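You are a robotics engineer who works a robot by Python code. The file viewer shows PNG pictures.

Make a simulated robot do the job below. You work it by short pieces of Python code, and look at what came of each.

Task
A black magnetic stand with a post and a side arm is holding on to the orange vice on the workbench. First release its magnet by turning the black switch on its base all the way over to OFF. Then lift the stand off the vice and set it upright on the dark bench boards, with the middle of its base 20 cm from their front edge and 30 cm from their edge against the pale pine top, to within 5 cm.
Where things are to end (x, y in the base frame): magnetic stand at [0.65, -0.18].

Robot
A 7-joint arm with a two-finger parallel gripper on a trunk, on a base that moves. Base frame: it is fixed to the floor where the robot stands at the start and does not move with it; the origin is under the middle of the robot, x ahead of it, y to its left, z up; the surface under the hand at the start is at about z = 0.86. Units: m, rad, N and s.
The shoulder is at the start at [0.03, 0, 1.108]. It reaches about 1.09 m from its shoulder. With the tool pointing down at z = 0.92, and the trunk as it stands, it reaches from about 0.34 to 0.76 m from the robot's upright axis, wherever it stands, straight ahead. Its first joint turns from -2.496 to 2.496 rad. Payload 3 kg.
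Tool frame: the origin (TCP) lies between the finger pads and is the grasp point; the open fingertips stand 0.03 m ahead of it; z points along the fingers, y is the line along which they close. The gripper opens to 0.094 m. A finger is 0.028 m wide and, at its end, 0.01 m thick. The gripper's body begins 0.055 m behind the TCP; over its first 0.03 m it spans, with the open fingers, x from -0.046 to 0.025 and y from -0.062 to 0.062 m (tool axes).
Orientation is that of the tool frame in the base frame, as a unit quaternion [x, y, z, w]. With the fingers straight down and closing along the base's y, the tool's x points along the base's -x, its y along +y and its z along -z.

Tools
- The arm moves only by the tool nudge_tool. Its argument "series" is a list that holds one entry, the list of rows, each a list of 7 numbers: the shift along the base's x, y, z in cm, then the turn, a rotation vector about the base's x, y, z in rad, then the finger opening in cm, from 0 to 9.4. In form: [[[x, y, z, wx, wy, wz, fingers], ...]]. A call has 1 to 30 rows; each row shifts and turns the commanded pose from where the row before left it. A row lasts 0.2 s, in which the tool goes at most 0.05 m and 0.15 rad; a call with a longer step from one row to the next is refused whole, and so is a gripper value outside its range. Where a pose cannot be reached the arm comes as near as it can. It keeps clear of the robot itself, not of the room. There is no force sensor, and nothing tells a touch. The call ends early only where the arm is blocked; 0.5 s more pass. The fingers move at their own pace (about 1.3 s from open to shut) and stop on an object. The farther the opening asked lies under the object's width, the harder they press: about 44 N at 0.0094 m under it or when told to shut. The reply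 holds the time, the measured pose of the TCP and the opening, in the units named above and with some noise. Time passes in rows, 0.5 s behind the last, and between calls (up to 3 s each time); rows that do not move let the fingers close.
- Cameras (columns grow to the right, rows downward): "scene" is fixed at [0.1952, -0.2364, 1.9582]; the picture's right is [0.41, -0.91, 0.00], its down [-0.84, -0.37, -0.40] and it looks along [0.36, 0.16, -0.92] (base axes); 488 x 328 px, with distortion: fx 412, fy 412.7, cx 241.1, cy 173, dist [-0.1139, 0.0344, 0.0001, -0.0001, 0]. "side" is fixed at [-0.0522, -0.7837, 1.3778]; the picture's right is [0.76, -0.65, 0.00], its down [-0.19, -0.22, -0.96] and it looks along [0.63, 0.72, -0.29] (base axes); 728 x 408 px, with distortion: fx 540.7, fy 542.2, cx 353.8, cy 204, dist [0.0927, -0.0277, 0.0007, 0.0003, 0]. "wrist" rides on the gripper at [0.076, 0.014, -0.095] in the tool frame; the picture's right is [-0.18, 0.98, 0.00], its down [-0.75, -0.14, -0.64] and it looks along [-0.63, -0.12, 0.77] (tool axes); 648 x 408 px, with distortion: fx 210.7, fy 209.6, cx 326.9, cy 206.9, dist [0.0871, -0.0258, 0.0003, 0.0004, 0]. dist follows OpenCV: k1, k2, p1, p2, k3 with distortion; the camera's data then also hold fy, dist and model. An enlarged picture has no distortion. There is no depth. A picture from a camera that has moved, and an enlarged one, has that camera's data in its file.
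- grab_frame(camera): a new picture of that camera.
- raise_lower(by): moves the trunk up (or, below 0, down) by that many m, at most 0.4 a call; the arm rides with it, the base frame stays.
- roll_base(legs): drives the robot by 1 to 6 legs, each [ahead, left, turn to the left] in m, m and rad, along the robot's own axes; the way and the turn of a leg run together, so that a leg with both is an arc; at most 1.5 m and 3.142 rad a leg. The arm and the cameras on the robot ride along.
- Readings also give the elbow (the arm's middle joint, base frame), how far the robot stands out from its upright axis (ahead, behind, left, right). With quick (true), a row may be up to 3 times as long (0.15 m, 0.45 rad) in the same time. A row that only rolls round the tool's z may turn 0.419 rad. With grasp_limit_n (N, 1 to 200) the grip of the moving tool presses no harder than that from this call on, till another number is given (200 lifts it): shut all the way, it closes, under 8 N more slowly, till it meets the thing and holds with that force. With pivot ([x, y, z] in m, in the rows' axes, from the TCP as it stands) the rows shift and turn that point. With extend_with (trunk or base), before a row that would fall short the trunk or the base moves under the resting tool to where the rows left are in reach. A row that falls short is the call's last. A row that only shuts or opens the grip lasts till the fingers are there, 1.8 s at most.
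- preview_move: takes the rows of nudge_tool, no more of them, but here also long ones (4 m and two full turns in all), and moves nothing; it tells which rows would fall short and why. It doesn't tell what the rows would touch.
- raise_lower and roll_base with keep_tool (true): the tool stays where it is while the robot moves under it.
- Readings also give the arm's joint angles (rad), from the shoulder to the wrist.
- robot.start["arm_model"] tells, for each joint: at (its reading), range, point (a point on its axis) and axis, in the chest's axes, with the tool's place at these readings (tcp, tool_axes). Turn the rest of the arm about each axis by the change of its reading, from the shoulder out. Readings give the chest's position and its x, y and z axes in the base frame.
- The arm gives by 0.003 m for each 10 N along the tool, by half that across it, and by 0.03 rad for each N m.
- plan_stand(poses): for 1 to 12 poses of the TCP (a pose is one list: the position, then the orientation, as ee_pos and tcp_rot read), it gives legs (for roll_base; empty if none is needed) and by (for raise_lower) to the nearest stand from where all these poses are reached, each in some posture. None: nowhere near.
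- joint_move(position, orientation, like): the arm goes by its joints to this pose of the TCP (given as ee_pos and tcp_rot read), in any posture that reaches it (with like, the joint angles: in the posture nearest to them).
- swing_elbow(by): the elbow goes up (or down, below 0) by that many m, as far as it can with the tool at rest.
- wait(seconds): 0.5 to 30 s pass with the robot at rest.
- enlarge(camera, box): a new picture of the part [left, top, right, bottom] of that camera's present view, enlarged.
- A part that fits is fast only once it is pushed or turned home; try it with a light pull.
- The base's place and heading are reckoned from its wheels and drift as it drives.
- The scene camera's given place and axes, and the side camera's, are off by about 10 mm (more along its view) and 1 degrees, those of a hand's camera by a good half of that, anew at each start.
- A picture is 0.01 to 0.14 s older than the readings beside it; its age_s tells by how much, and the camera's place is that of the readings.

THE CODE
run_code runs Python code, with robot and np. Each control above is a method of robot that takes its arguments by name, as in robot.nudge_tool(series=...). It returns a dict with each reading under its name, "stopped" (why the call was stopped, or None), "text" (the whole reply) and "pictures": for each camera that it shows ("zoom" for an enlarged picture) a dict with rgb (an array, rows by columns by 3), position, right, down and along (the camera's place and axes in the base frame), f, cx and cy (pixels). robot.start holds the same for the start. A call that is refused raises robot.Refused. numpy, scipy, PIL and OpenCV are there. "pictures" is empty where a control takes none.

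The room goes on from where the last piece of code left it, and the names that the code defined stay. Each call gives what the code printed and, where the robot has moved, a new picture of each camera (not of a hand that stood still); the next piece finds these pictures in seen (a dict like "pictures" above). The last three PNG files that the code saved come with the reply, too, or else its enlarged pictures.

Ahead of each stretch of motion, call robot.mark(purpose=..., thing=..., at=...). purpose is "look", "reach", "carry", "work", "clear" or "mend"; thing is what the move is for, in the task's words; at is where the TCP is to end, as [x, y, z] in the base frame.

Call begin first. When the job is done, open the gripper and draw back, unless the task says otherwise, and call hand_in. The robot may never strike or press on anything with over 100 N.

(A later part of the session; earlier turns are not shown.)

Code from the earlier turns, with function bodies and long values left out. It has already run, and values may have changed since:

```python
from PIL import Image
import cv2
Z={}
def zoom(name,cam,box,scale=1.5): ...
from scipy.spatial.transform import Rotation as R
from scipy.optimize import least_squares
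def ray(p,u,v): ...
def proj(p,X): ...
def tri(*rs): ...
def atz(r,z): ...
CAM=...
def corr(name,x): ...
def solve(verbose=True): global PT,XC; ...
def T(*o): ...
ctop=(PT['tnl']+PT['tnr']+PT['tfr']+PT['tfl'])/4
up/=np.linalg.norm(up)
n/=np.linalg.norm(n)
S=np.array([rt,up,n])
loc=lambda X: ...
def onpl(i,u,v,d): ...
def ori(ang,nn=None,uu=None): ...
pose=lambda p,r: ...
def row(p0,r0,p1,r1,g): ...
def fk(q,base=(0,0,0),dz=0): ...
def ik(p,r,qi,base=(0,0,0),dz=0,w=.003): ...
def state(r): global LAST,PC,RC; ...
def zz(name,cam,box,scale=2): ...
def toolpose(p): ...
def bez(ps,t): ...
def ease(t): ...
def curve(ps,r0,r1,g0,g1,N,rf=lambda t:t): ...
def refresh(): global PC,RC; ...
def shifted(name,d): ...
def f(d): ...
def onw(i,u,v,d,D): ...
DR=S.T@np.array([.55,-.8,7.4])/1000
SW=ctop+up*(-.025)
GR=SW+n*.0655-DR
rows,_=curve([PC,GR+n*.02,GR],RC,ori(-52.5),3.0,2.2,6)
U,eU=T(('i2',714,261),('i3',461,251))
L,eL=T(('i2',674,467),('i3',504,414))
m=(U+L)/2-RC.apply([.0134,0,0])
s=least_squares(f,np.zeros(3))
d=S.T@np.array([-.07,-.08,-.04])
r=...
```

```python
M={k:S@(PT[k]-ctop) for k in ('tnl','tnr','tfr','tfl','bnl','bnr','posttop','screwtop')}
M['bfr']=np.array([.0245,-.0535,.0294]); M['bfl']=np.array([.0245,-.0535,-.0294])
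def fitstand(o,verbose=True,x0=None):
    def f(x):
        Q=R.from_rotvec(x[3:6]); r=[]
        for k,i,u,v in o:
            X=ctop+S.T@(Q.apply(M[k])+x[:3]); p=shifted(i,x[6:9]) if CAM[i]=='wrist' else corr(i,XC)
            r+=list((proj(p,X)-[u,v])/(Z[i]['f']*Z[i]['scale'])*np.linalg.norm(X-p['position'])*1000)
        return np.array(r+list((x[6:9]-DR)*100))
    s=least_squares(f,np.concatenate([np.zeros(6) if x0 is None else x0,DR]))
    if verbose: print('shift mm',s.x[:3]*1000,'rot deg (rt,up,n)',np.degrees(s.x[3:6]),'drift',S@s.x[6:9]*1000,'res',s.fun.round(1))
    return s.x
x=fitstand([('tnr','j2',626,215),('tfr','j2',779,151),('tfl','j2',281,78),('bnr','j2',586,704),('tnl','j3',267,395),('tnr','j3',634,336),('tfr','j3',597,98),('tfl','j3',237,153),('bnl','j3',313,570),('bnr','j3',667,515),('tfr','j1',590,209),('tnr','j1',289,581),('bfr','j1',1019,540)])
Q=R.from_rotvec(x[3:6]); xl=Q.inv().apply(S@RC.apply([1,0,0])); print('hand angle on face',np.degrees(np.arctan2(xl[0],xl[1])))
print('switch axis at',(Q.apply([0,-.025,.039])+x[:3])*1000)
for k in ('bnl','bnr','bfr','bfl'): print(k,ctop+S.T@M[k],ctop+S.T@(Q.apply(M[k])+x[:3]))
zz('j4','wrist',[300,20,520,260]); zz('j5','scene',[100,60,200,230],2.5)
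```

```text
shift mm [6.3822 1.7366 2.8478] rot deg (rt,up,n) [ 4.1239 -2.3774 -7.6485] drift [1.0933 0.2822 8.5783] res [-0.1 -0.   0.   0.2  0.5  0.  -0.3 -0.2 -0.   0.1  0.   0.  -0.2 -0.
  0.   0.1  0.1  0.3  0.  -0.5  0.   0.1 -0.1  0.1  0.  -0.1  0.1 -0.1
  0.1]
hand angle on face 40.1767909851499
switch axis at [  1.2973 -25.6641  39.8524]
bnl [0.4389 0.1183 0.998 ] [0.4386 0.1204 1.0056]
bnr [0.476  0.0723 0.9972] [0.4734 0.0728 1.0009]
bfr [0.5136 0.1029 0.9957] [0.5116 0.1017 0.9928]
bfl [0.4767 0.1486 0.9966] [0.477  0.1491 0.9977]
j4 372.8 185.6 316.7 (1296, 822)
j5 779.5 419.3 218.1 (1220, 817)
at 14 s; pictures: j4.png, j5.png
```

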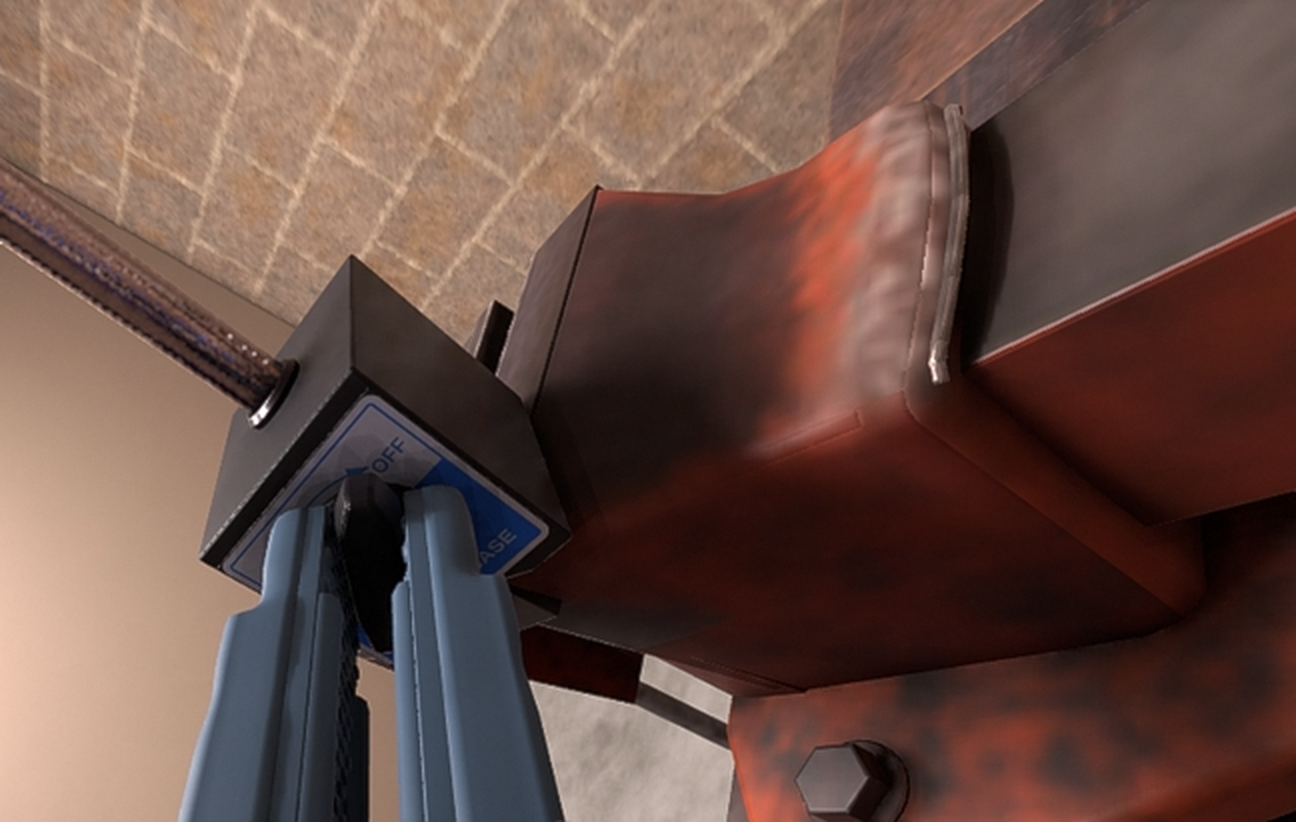

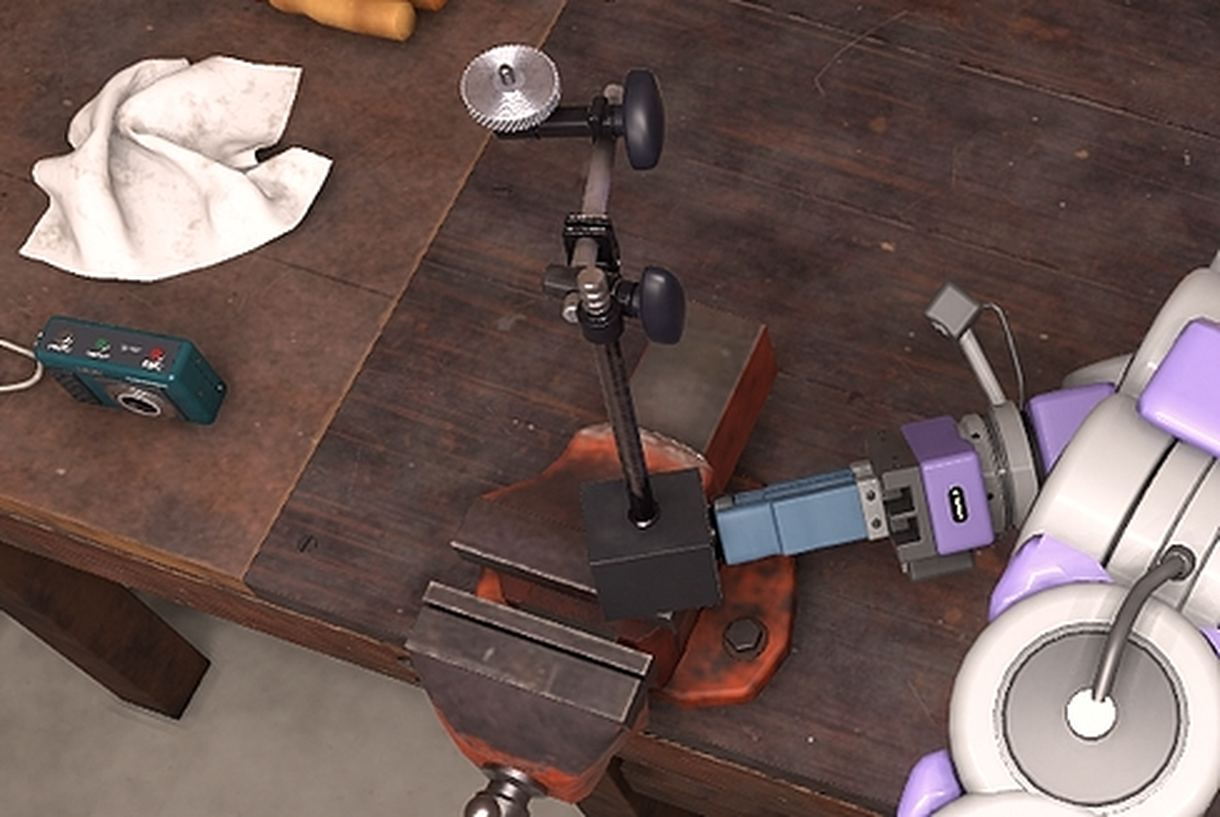

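```python
XS=x.copy()
def stand_pt(i,u,v,d,x):
    Q=R.from_rotvec(x[3:6]); o,dd=ray(shifted(i,x[6:9]),u,v)
    o=Q.inv().apply(S@(o-ctop)-x[:3]); dd=Q.inv().apply(S@dd); t=(d-o[2])/dd[2]; return ((o+t*dd)*1000)[:2].round(1)
def rectify(i,x,d,name,half=30,sc=14,gain=3):
    Q=R.from_rotvec(x[3:6]); p=shifted(i,x[6:9])
    a=np.arange(-half*sc,half*sc)/sc; A,B=np.meshgrid(a,-25-a)
    L=np.stack([A,B,np.full_like(A,d*1000)],-1).reshape(-1,3)/1000
    X=ctop+(Q.apply(L)+x[:3])@S; dd=X-p['position']; z=dd@p['along']
    u=(p['f']*(dd@p['right'])/z+p['cx']).reshape(A.shape).astype('f4'); v=(p['f']*(dd@p['down'])/z+p['cy']).reshape(A.shape).astype('f4')
    im=cv2.remap(p['rgb'],u,v,cv2.INTER_CUBIC); im=(255*np.clip(im/255*gain,0,1)**.6).astype('u1')
    c=half*sc
    for ang in range(-60,61,15):
        t=np.radians(ang); cv2.line(im,(int(c+np.sin(t)*19*sc),int(c-np.cos(t)*19*sc)),(int(c+np.sin(t)*25*sc),int(c-np.cos(t)*25*sc)),(0,255,0),1)
    cv2.circle(im,(c,c),3,(255,255,0),-1)
    return im
xi=np.concatenate([np.zeros(6),S.T@np.array([.5228,1.1774,8.8087])/1000])
Image.fromarray(np.hstack([rectify('i1',xi,.0435,''),rectify('j1',XS,.0435,'')])).save('rect.png')
zz('j6','scene',[110,160,180,210],2.5)
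im=Image.fromarray((255*np.clip(Z['j6']['rgb']/255*2,0,1)**.8).astype('u1')).resize((1220,817),Image.LANCZOS); im.save('j6.png')
zz('j7','wrist',[340,60,440,230],2)
im=Image.fromarray((255*np.clip(Z['j7']['rgb']/255*2.5,0,1)**.7).astype('u1')).resize((1296,822),Image.LANCZOS); im.save('j7.png')
```

```text
j6 2672.2 873.0 84.8 (1220, 817)
j7 521.4 171.6 353.1 (1296, 822)
at 14 s; pictures: rect.png, j6.png, j7.png
```

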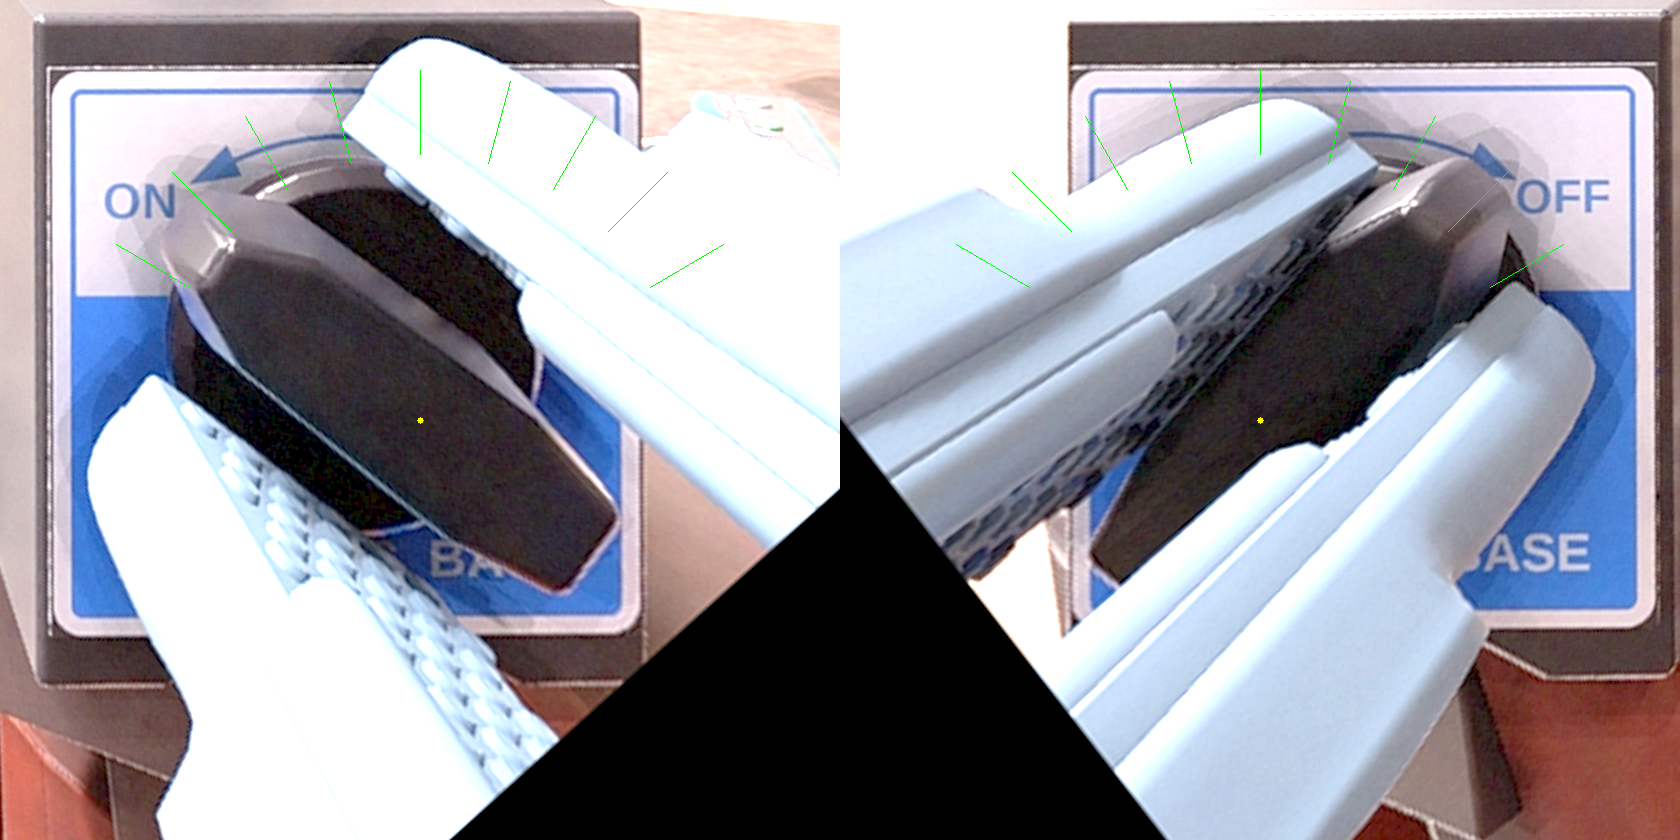

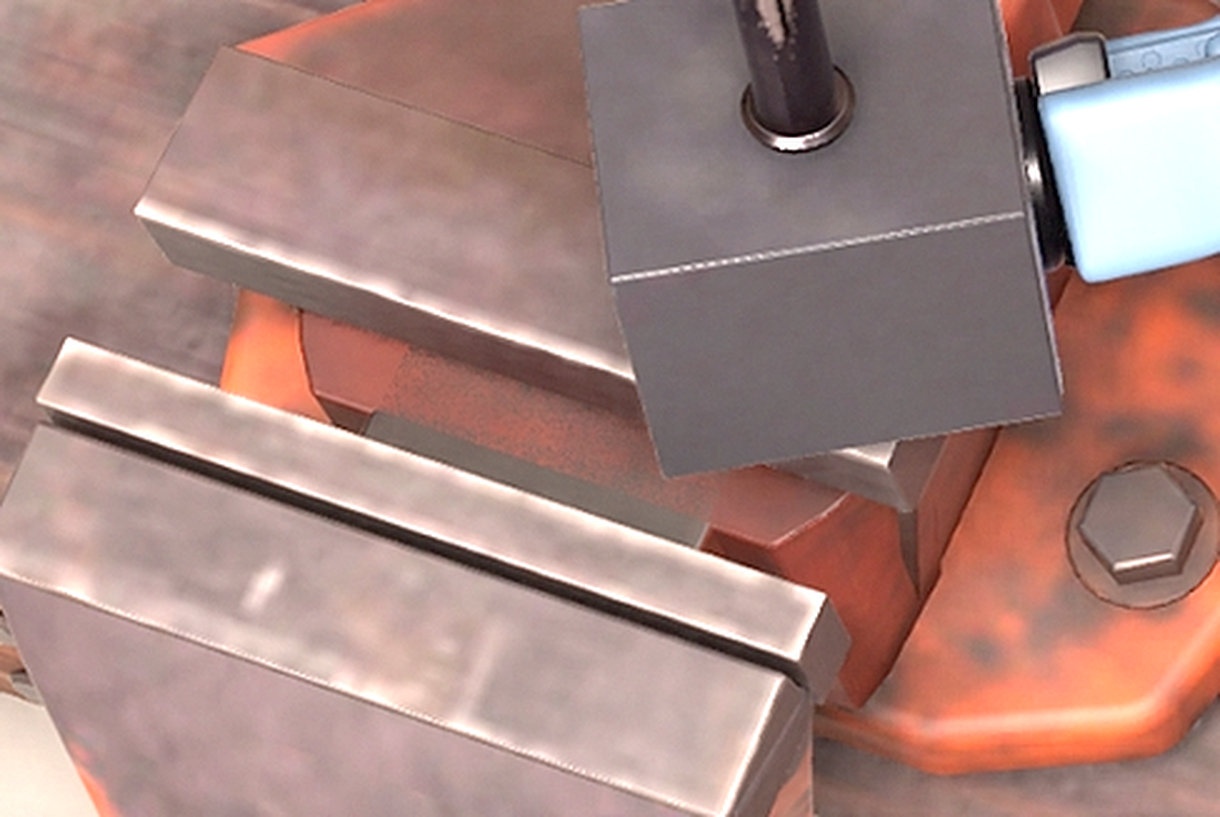

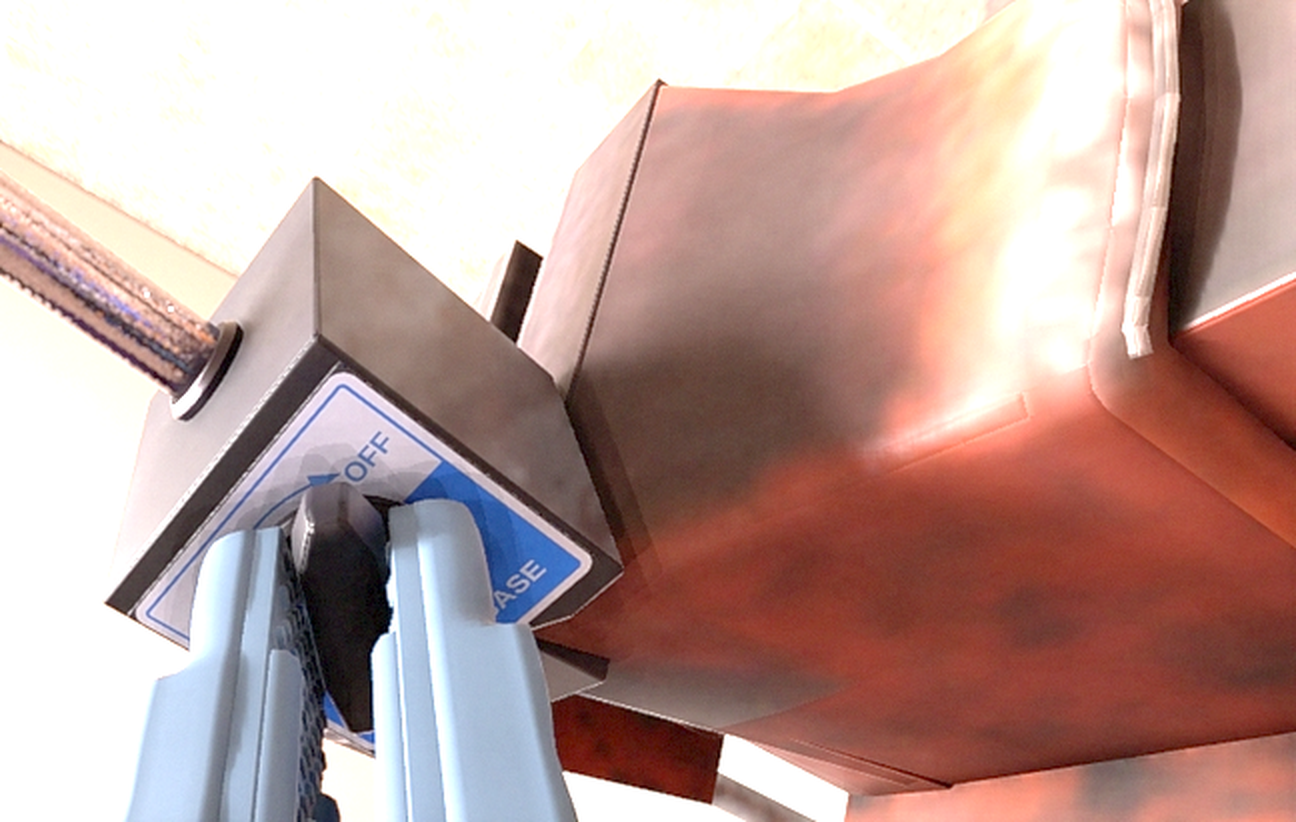

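```python
DR=XS[6:9].copy()
def TW(*o): return tri(*[ray(shifted(i,DR) if CAM[i]=='wrist' else corr(i,XC),u,v) for i,u,v in o])
print('rear left',TW(('j6',228,45),('j7',660,81)))
print('front left',TW(('j6',135,208),('j7',577,172)))
print('front right',TW(('j6',890,468),('j2',345,730)))
print('rear right',tri(ray(shifted('j1',DR),999,664),ray(corr('j2',XC),577,708)), atz(ray(shifted('j1',DR),999,664),.9965))
print('rear edge',atz(ray(corr('j6',XC),590,163),.9965),atz(ray(shifted('j7',DR),568,400),.9965))
print('body rear right',TW(('j4',905,395),('a2',670,100)))
```

```text
rear left (array([0.4771, 0.221 , 0.9956]), [0.0001, 0.0001])
front left (array([0.4478, 0.2206, 0.995 ]), [0.0003, 0.0003])
front right (array([0.4562, 0.0936, 0.9962]), [0.0001, 0.0001])
rear right (array([0.4918, 0.1   , 0.9836]), [0.0046, 0.0046]) [0.5206 0.0845 0.9965]
rear edge [0.482  0.1595 0.9965] [0.4847 0.1408 0.9965]
body rear right (array([0.5529, 0.1279, 0.966 ]), [0.0011, 0.0011])
at 14 s; pictures: none, as the robot has not moved
```

```python
robot.mark(purpose='mend',thing='magnetic stand',at=[float(v) for v in PC+[-.004,.0015,0]])
piv=RC.apply([0,0,.026])
w=np.radians(S.T@np.array([-4.1,2.4,0])*.5); d=np.array([-.4,.15,.0]); N=5
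r=robot.nudge_tool(series=[[list(map(float,d/N))+list(map(float,w/N))+[0] for i in range(N)]],pivot=[float(v) for v in piv]); state(r)
refresh(); print(loc(PC+DR),np.degrees(S@(RC*ori(0).inv()).as_rotvec()))
zz('k1','wrist',[260,90,400,220]); zz('k2','side',[245,200,295,245]); zz('k3','scene',[130,150,190,195])
```

```text
t: 15.7
ee_pos: [0.5095, 0.0651, 1.0248]
tcp_rot: [-0.549, -0.461, -0.003, 0.697]
gripper_width: 0.0124
joint angles: [-0.297, 0.449, 0.182, 0.354, 0.826, 0.578, 1.189]
elbow: [0.6131, -0.1739, 1.2523]
joints allow a turn about the tool's z of: [1.745, -4.189]
trunk travel left (down, up): [-0.2, 0.19]
robot x, y, heading: [0.133, -0.2168, -0.004]
stands out: [0.6, 0.289, 0.32, 0.266]
chest position: [0.1384, -0.2185, 1.1925]
chest axes: [[1.0, -0.0004, -0.003], [0.0004, 1.0, -0.0008], [0.003, 0.0008, 1.0]]
tool [0.5104 0.0658 1.0249] [ 0.5484  0.4611  0.0023 -0.6976] local [ -2.3384 -24.7781  55.7574]
[ -1.2451 -24.4959  64.3357] [ -2.7049  -0.2234 -47.751 ]
k1 676.0 314.3 368.2 (1296, 822)
k2 4935.8 1126.5 36.4 (1456, 818)
k3 2979.1 834.0 167.2 (976, 654)
at 16 s; pictures: scene, wrist, side, k1.png, k2.png, k3.png
```

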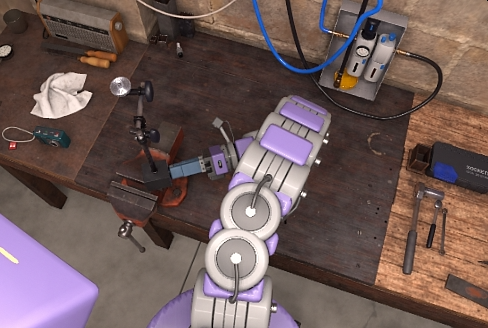

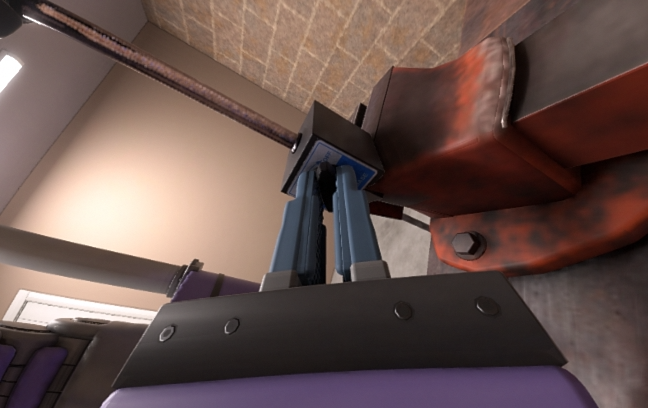

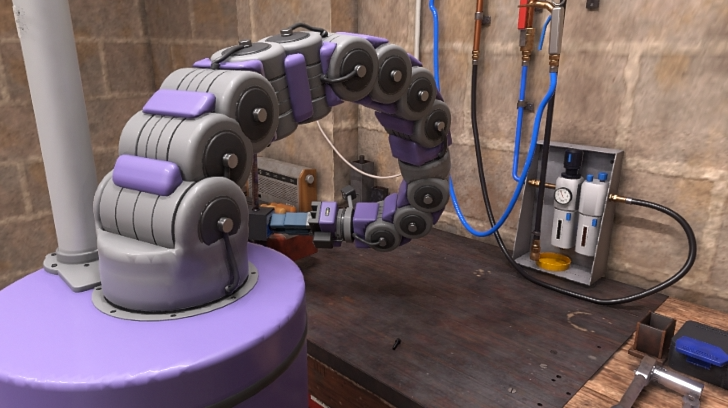

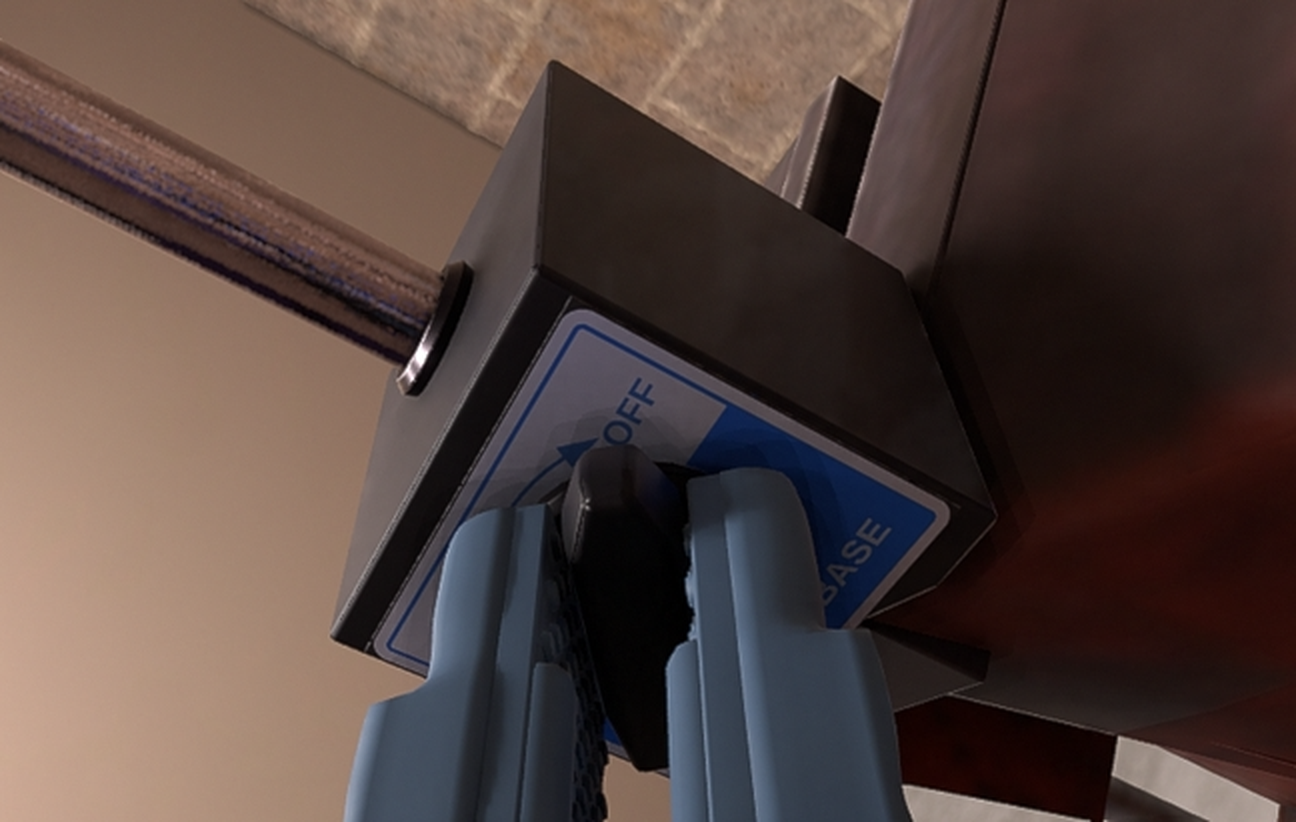

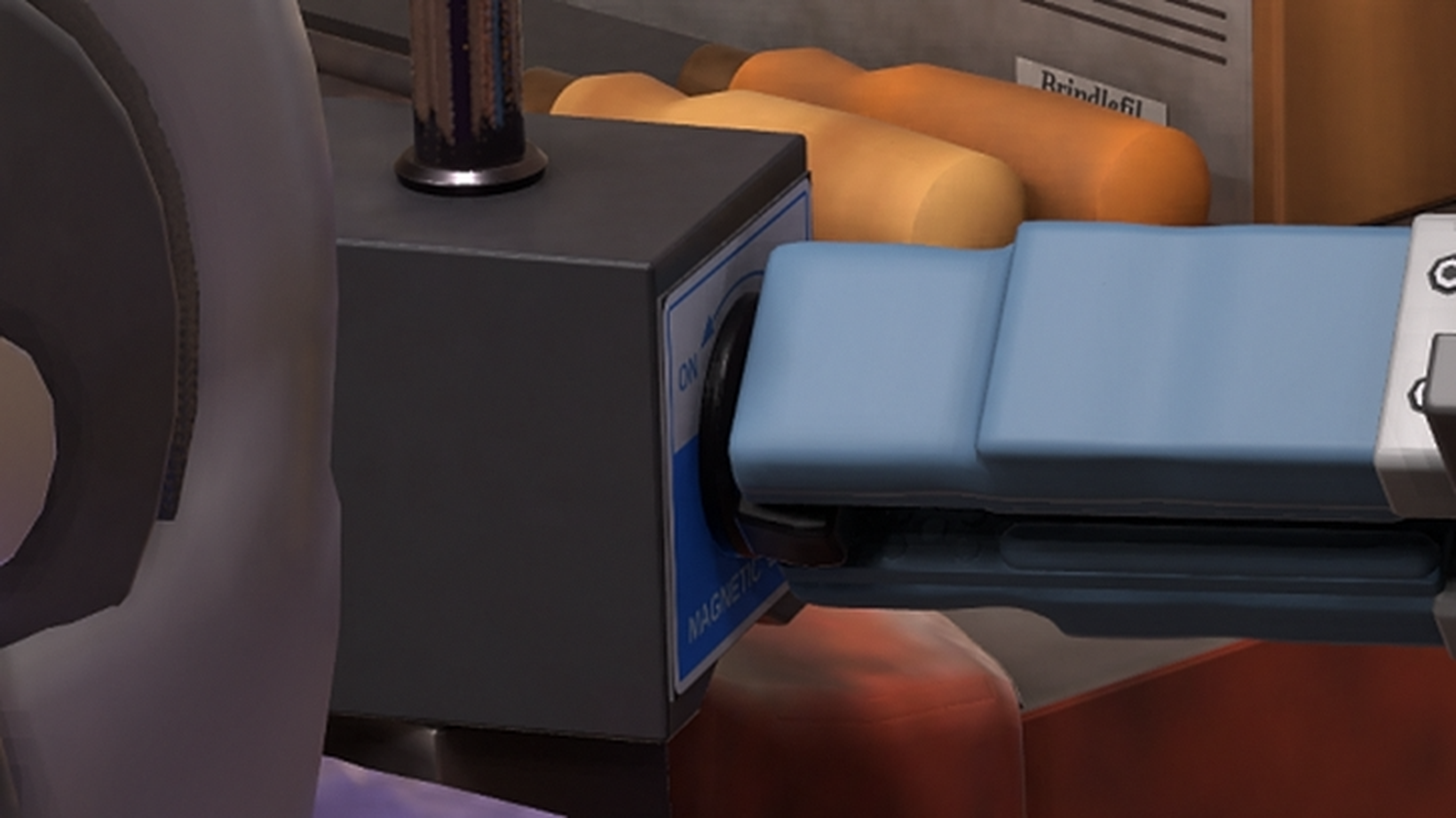

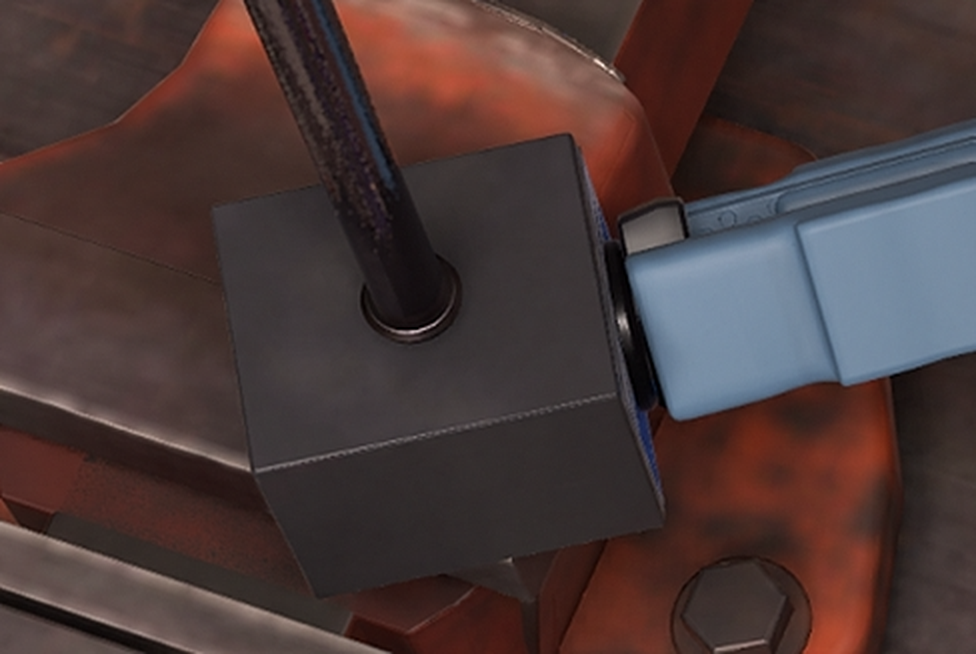

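```python
def report(x):
    Q=R.from_rotvec(x[3:6]); xl=Q.inv().apply(S@RC.apply([1,0,0])); print('hand angle on face',np.degrees(np.arctan2(xl[0],xl[1])))
    print('switch axis at',(Q.apply([0,-.025,.039])+x[:3])*1000,'up',S.T@Q.apply([0,1,0]),'bottom centre',ctop+S.T@(Q.apply([0,-.0536,0])+x[:3]))
    print('hand grip point',loc(PC+x[6:9]+RC.apply([0,0,.026])))
x=fitstand([('tnr','k2',652,267),('tfr','k2',805,136),('bnr','k2',668,743),('tnl','k3',256,471),('tnr','k3',616,395),('tfr','k3',570,133),('tfl','k3',213,209),('bnl','k3',318,598),('bnr','k3',664,526),('tfr','k1',537,266),('tfl','k1',552,60),('tnr','k1',330,637),('bfr','k1',997,516)])
report(x); XK=x.copy()
Image.fromarray(rectify('k1',x,.0435,'')).save('rect.png')
```

```text
shift mm [-1.8557 -0.2767 -2.1654] rot deg (rt,up,n) [ 0.4074 -1.3414  0.9498] drift [1.5366 1.5271 7.9404] res [-0.1  0.1 -0.2  0.2 -0.2 -0.2 -0.   0.2  0.5  0.1 -0.1  0.1 -0.  -0.3
 -0.1  0.1  0.2 -0.4 -0.1 -0.   0.1 -0.   0.  -0.1 -0.   0.2 -0.   0.1
  0.1]
hand angle on face 48.70460598136312
switch axis at [ -2.3499 -25.5575  36.65  ] up [ 0.0286 -0.0067  0.9996] bottom centre [0.4738 0.1117 0.9967]
hand grip point [ -1.1943 -24.3806  37.7253]
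at 16 s; pictures: rect.png
```

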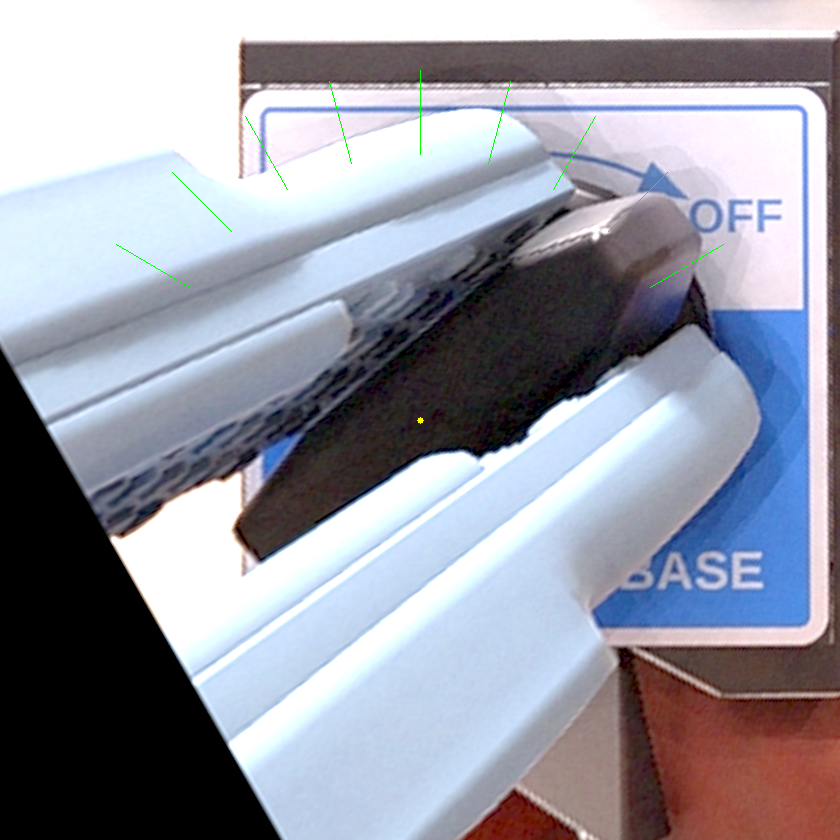

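```python
robot.mark(purpose='work',thing='black switch of the magnetic stand',at=[float(v) for v in PC+[-.004,.0015,0]])
zt=RC.apply([0,0,1]); w=zt*np.radians(7); d=np.array([-.38,.17,.0]); N=5
r=robot.nudge_tool(series=[[list(map(float,d/N))+list(map(float,w/N))+[0] for i in range(N)]]); state(r)
refresh(); print(loc(PC+DR),np.degrees(S@(RC*ori(0).inv()).as_rotvec()))
zz('l1','wrist',[260,90,400,220]); zz('l2','side',[245,200,295,245]); zz('l3','scene',[130,150,190,195])
```

```text
t: 17.1
ee_pos: [0.5074, 0.0667, 1.0245]
tcp_rot: [-0.571, -0.425, 0.035, 0.702]
gripper_width: 0.0124
joint angles: [-0.293, 0.45, 0.176, 0.356, 0.838, 0.579, 1.29]
elbow: [0.6098, -0.1732, 1.2452]
joints allow a turn about the tool's z of: [1.571, -4.363]
trunk travel left (down, up): [-0.2, 0.19]
robot x, y, heading: [0.133, -0.2168, -0.004]
stands out: [0.598, 0.289, 0.321, 0.266]
chest position: [0.1388, -0.2186, 1.1925]
chest axes: [[1.0, -0.0004, -0.0034], [0.0004, 1.0, -0.0007], [0.0034, 0.0007, 1.0]]
tool [0.5079 0.0694 1.0251] [ 0.5706  0.4254 -0.0353 -0.7015] local [ -2.0737 -24.6213  51.3572]
[ -0.9804 -24.3391  59.9355] [ -1.8618  -0.2491 -54.1865]
l1 676.0 314.3 368.2 (1296, 822)
l2 4935.8 1126.5 36.4 (1456, 818)
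l3 2979.1 834.0 167.2 (976, 654)
at 17 s; pictures: scene, wrist, side, l1.png, l2.png, l3.png
```

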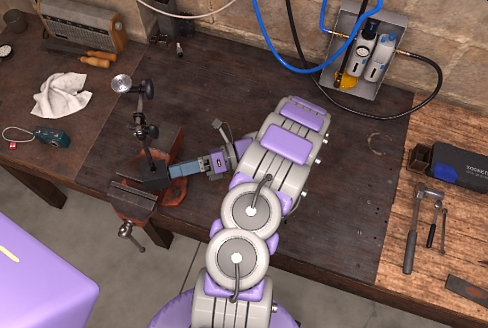

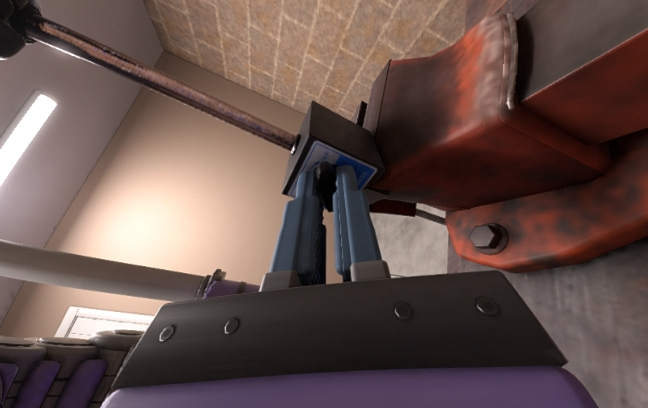

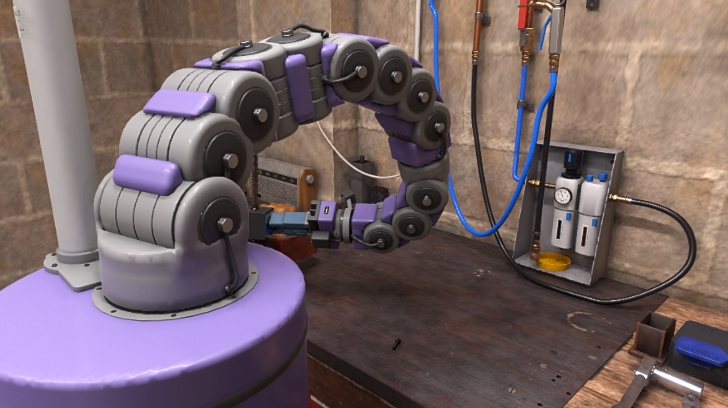

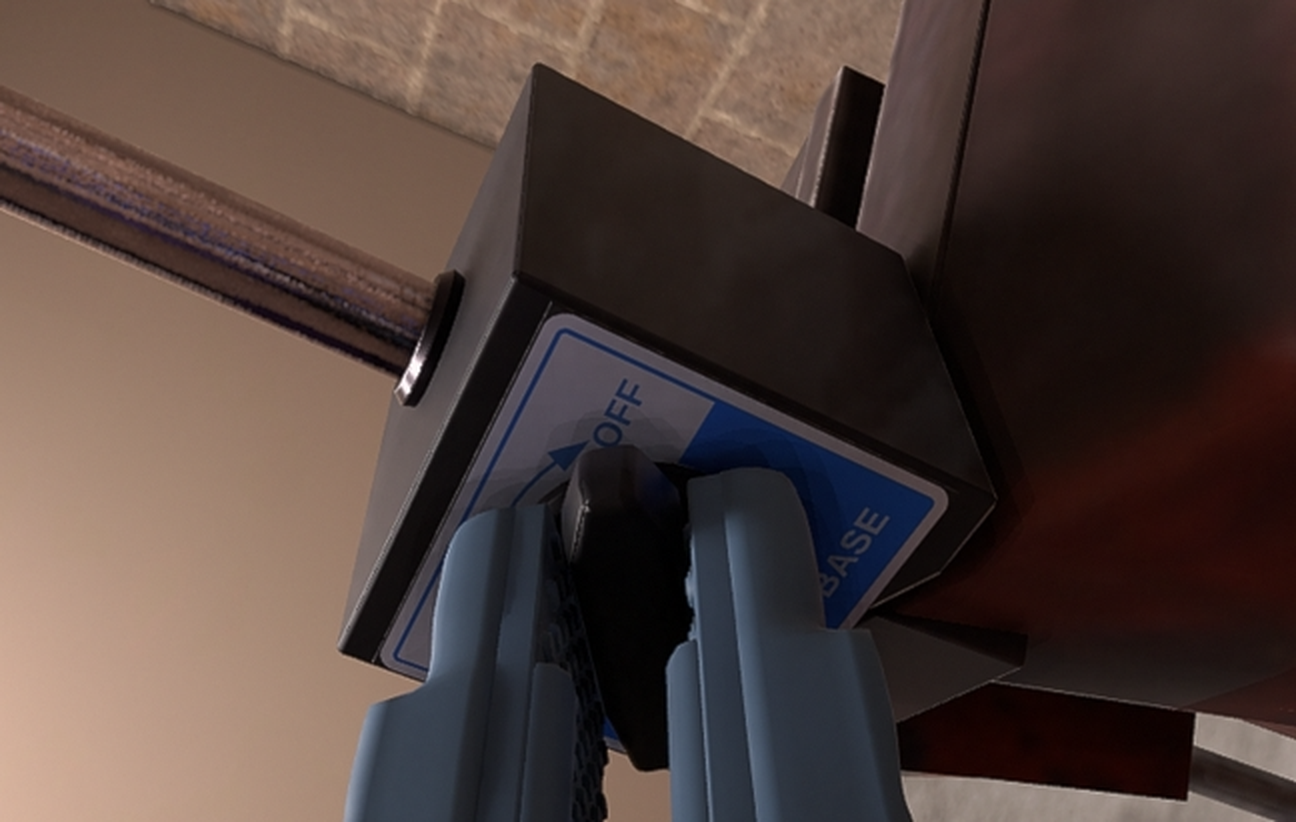

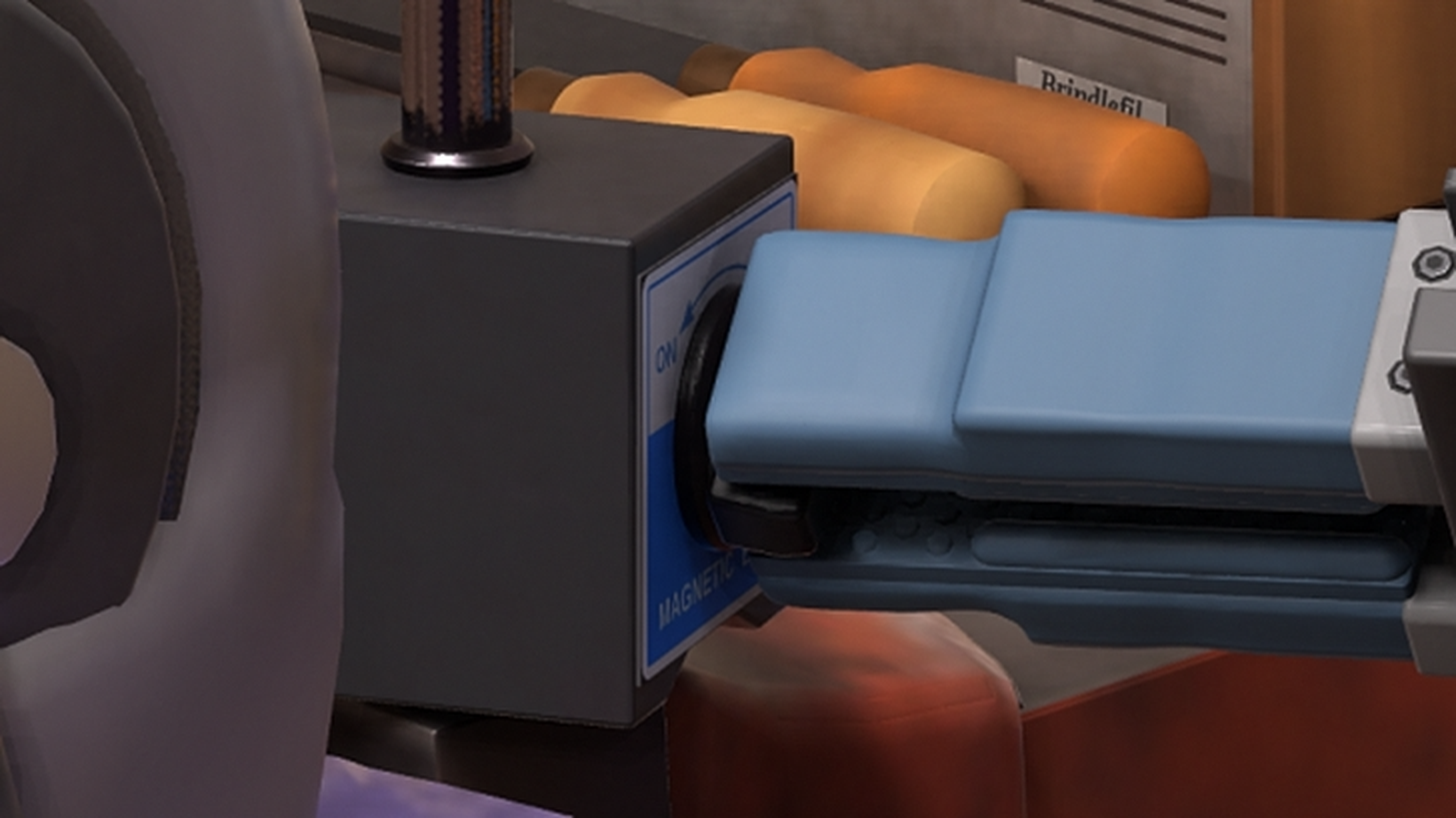

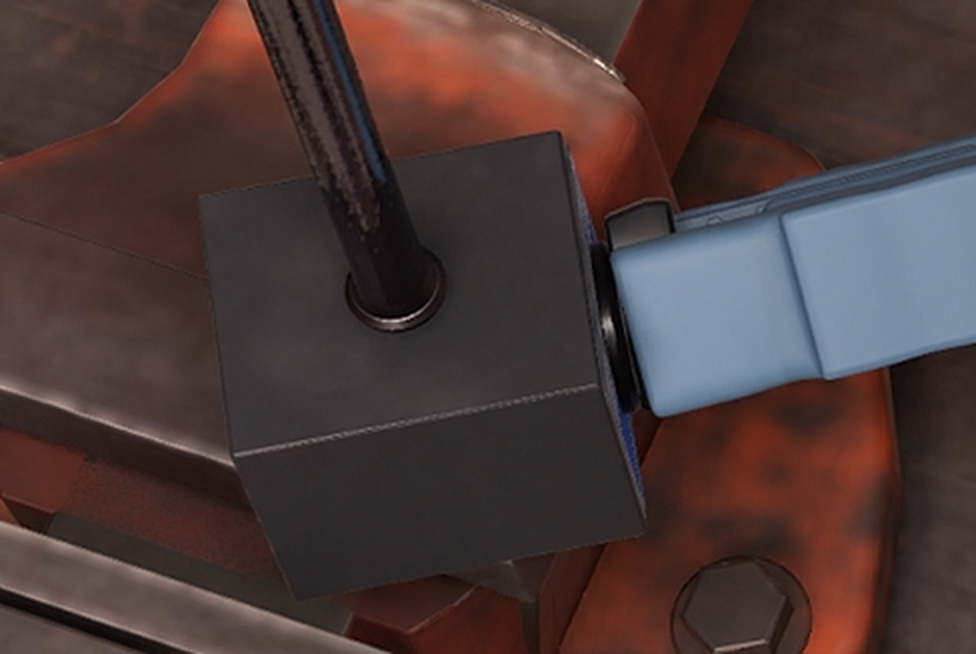

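```python
x=fitstand([('tnr','l2',631,244),('tfr','l2',792,138),('bnr','l2',633,727),('tnl','l3',234,456),('tnr','l3',596,385),('tfr','l3',558,131),('tfl','l3',200,197),('bnl','l3',297,600),('bnr','l3',645,536),('tfr','l1',517,275),('tfl','l1',537,63),('tnr','l1',337,650),('bfr','l1',997,498)])
report(x); XL=x.copy()
Q=R.from_rotvec(x[3:6])
for k in ('bnl','bnr','bfr','bfl'): print(k,ctop+S.T@(Q.apply(M[k])+x[:3]))
Image.fromarray(np.hstack([rectify('i1',xi,.0435,''),rectify('l1',x,.0435,'')])).save('rect.png')
```

```text
shift mm [-0.0061  0.6729 -4.4083] rot deg (rt,up,n) [ 0.9828 -2.3812 -2.2903] drift [0.9491 0.7893 9.8294] res [-0.1  0.  -0.1  0.2 -0.2 -0.1 -0.   0.   0.5  0.3 -0.   0.  -0.   0.1
 -0.3  0.   0.2 -0.7 -0.  -0.1 -0.  -0.1  0.1 -0.1 -0.1  0.4  0.1 -0.1
  0. ]
hand angle on face 51.88292438023401
switch axis at [ -2.6292 -24.9396  34.103 ] up [0.0792 0.0201 0.9967] bottom centre [0.4711 0.1132 0.9978]
hand grip point [ -1.3983 -24.6059  35.1996]
bnl [0.4343 0.1227 1.0003]
bnr [0.4695 0.0752 0.9986]
bfr [0.5082 0.1042 0.9951]
bfl [0.4733 0.1514 0.9969]
at 17 s; pictures: rect.png
```

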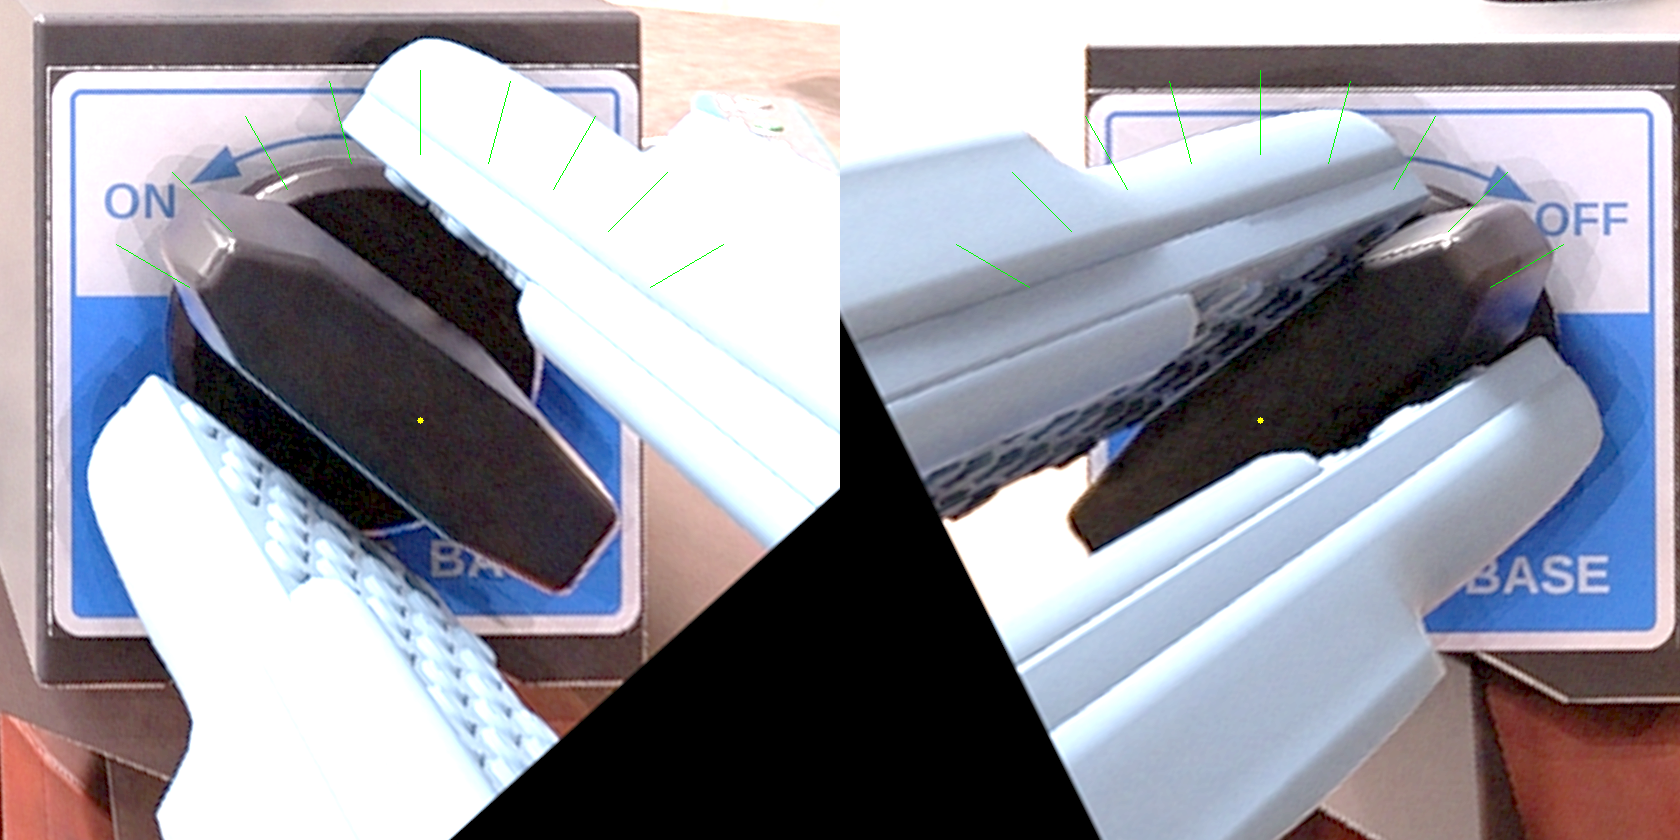

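```python
robot.mark(purpose='work',thing='black switch of the magnetic stand',at=[float(v) for v in PC+[-.0032,-.001,0]])
piv=RC.apply([0,0,.026]); w=np.radians(S.T@np.array([-1.,0,0])); d=np.array([-.32,-.10,.0]); N=4
r=robot.nudge_tool(series=[[list(map(float,d/N))+list(map(float,w/N))+[0] for i in range(N)]],pivot=[float(v) for v in piv]); state(r)
refresh(); print(loc(PC+DR),np.degrees(S@(RC*ori(0).inv()).as_rotvec()))
zz('m1','wrist',[260,90,400,220]); zz('m2','side',[245,200,295,245]); zz('m3','scene',[130,150,190,195])
```

```text
t: 18.3
ee_pos: [0.5036, 0.0679, 1.0249]
tcp_rot: [-0.574, -0.426, 0.029, 0.699]
gripper_width: 0.0125
joint angles: [-0.291, 0.445, 0.18, 0.365, 0.836, 0.571, 1.272]
elbow: [0.609, -0.1765, 1.2502]
joints allow a turn about the tool's z of: [1.571, -4.363]
trunk travel left (down, up): [-0.2, 0.19]
robot x, y, heading: [0.133, -0.2168, -0.004]
stands out: [0.593, 0.289, 0.321, 0.266]
chest position: [0.1389, -0.2183, 1.1925]
chest axes: [[1.0, -0.0004, -0.0034], [0.0004, 1.0, -0.001], [0.0034, 0.001, 1.0]]
tool [0.5047 0.0673 1.0266] [ 0.5744  0.4248 -0.0304 -0.6991] local [ -5.9034 -23.2836  50.9742]
[ -4.8102 -23.0014  59.5525] [ -1.9413  -1.0227 -54.0091]
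m1 676.0 314.3 368.2 (1296, 822)
m2 4935.8 1126.5 36.4 (1456, 818)
m3 2979.1 834.0 167.2 (976, 654)
at 18 s; pictures: scene, wrist, side, m1.png, m2.png, m3.png
```

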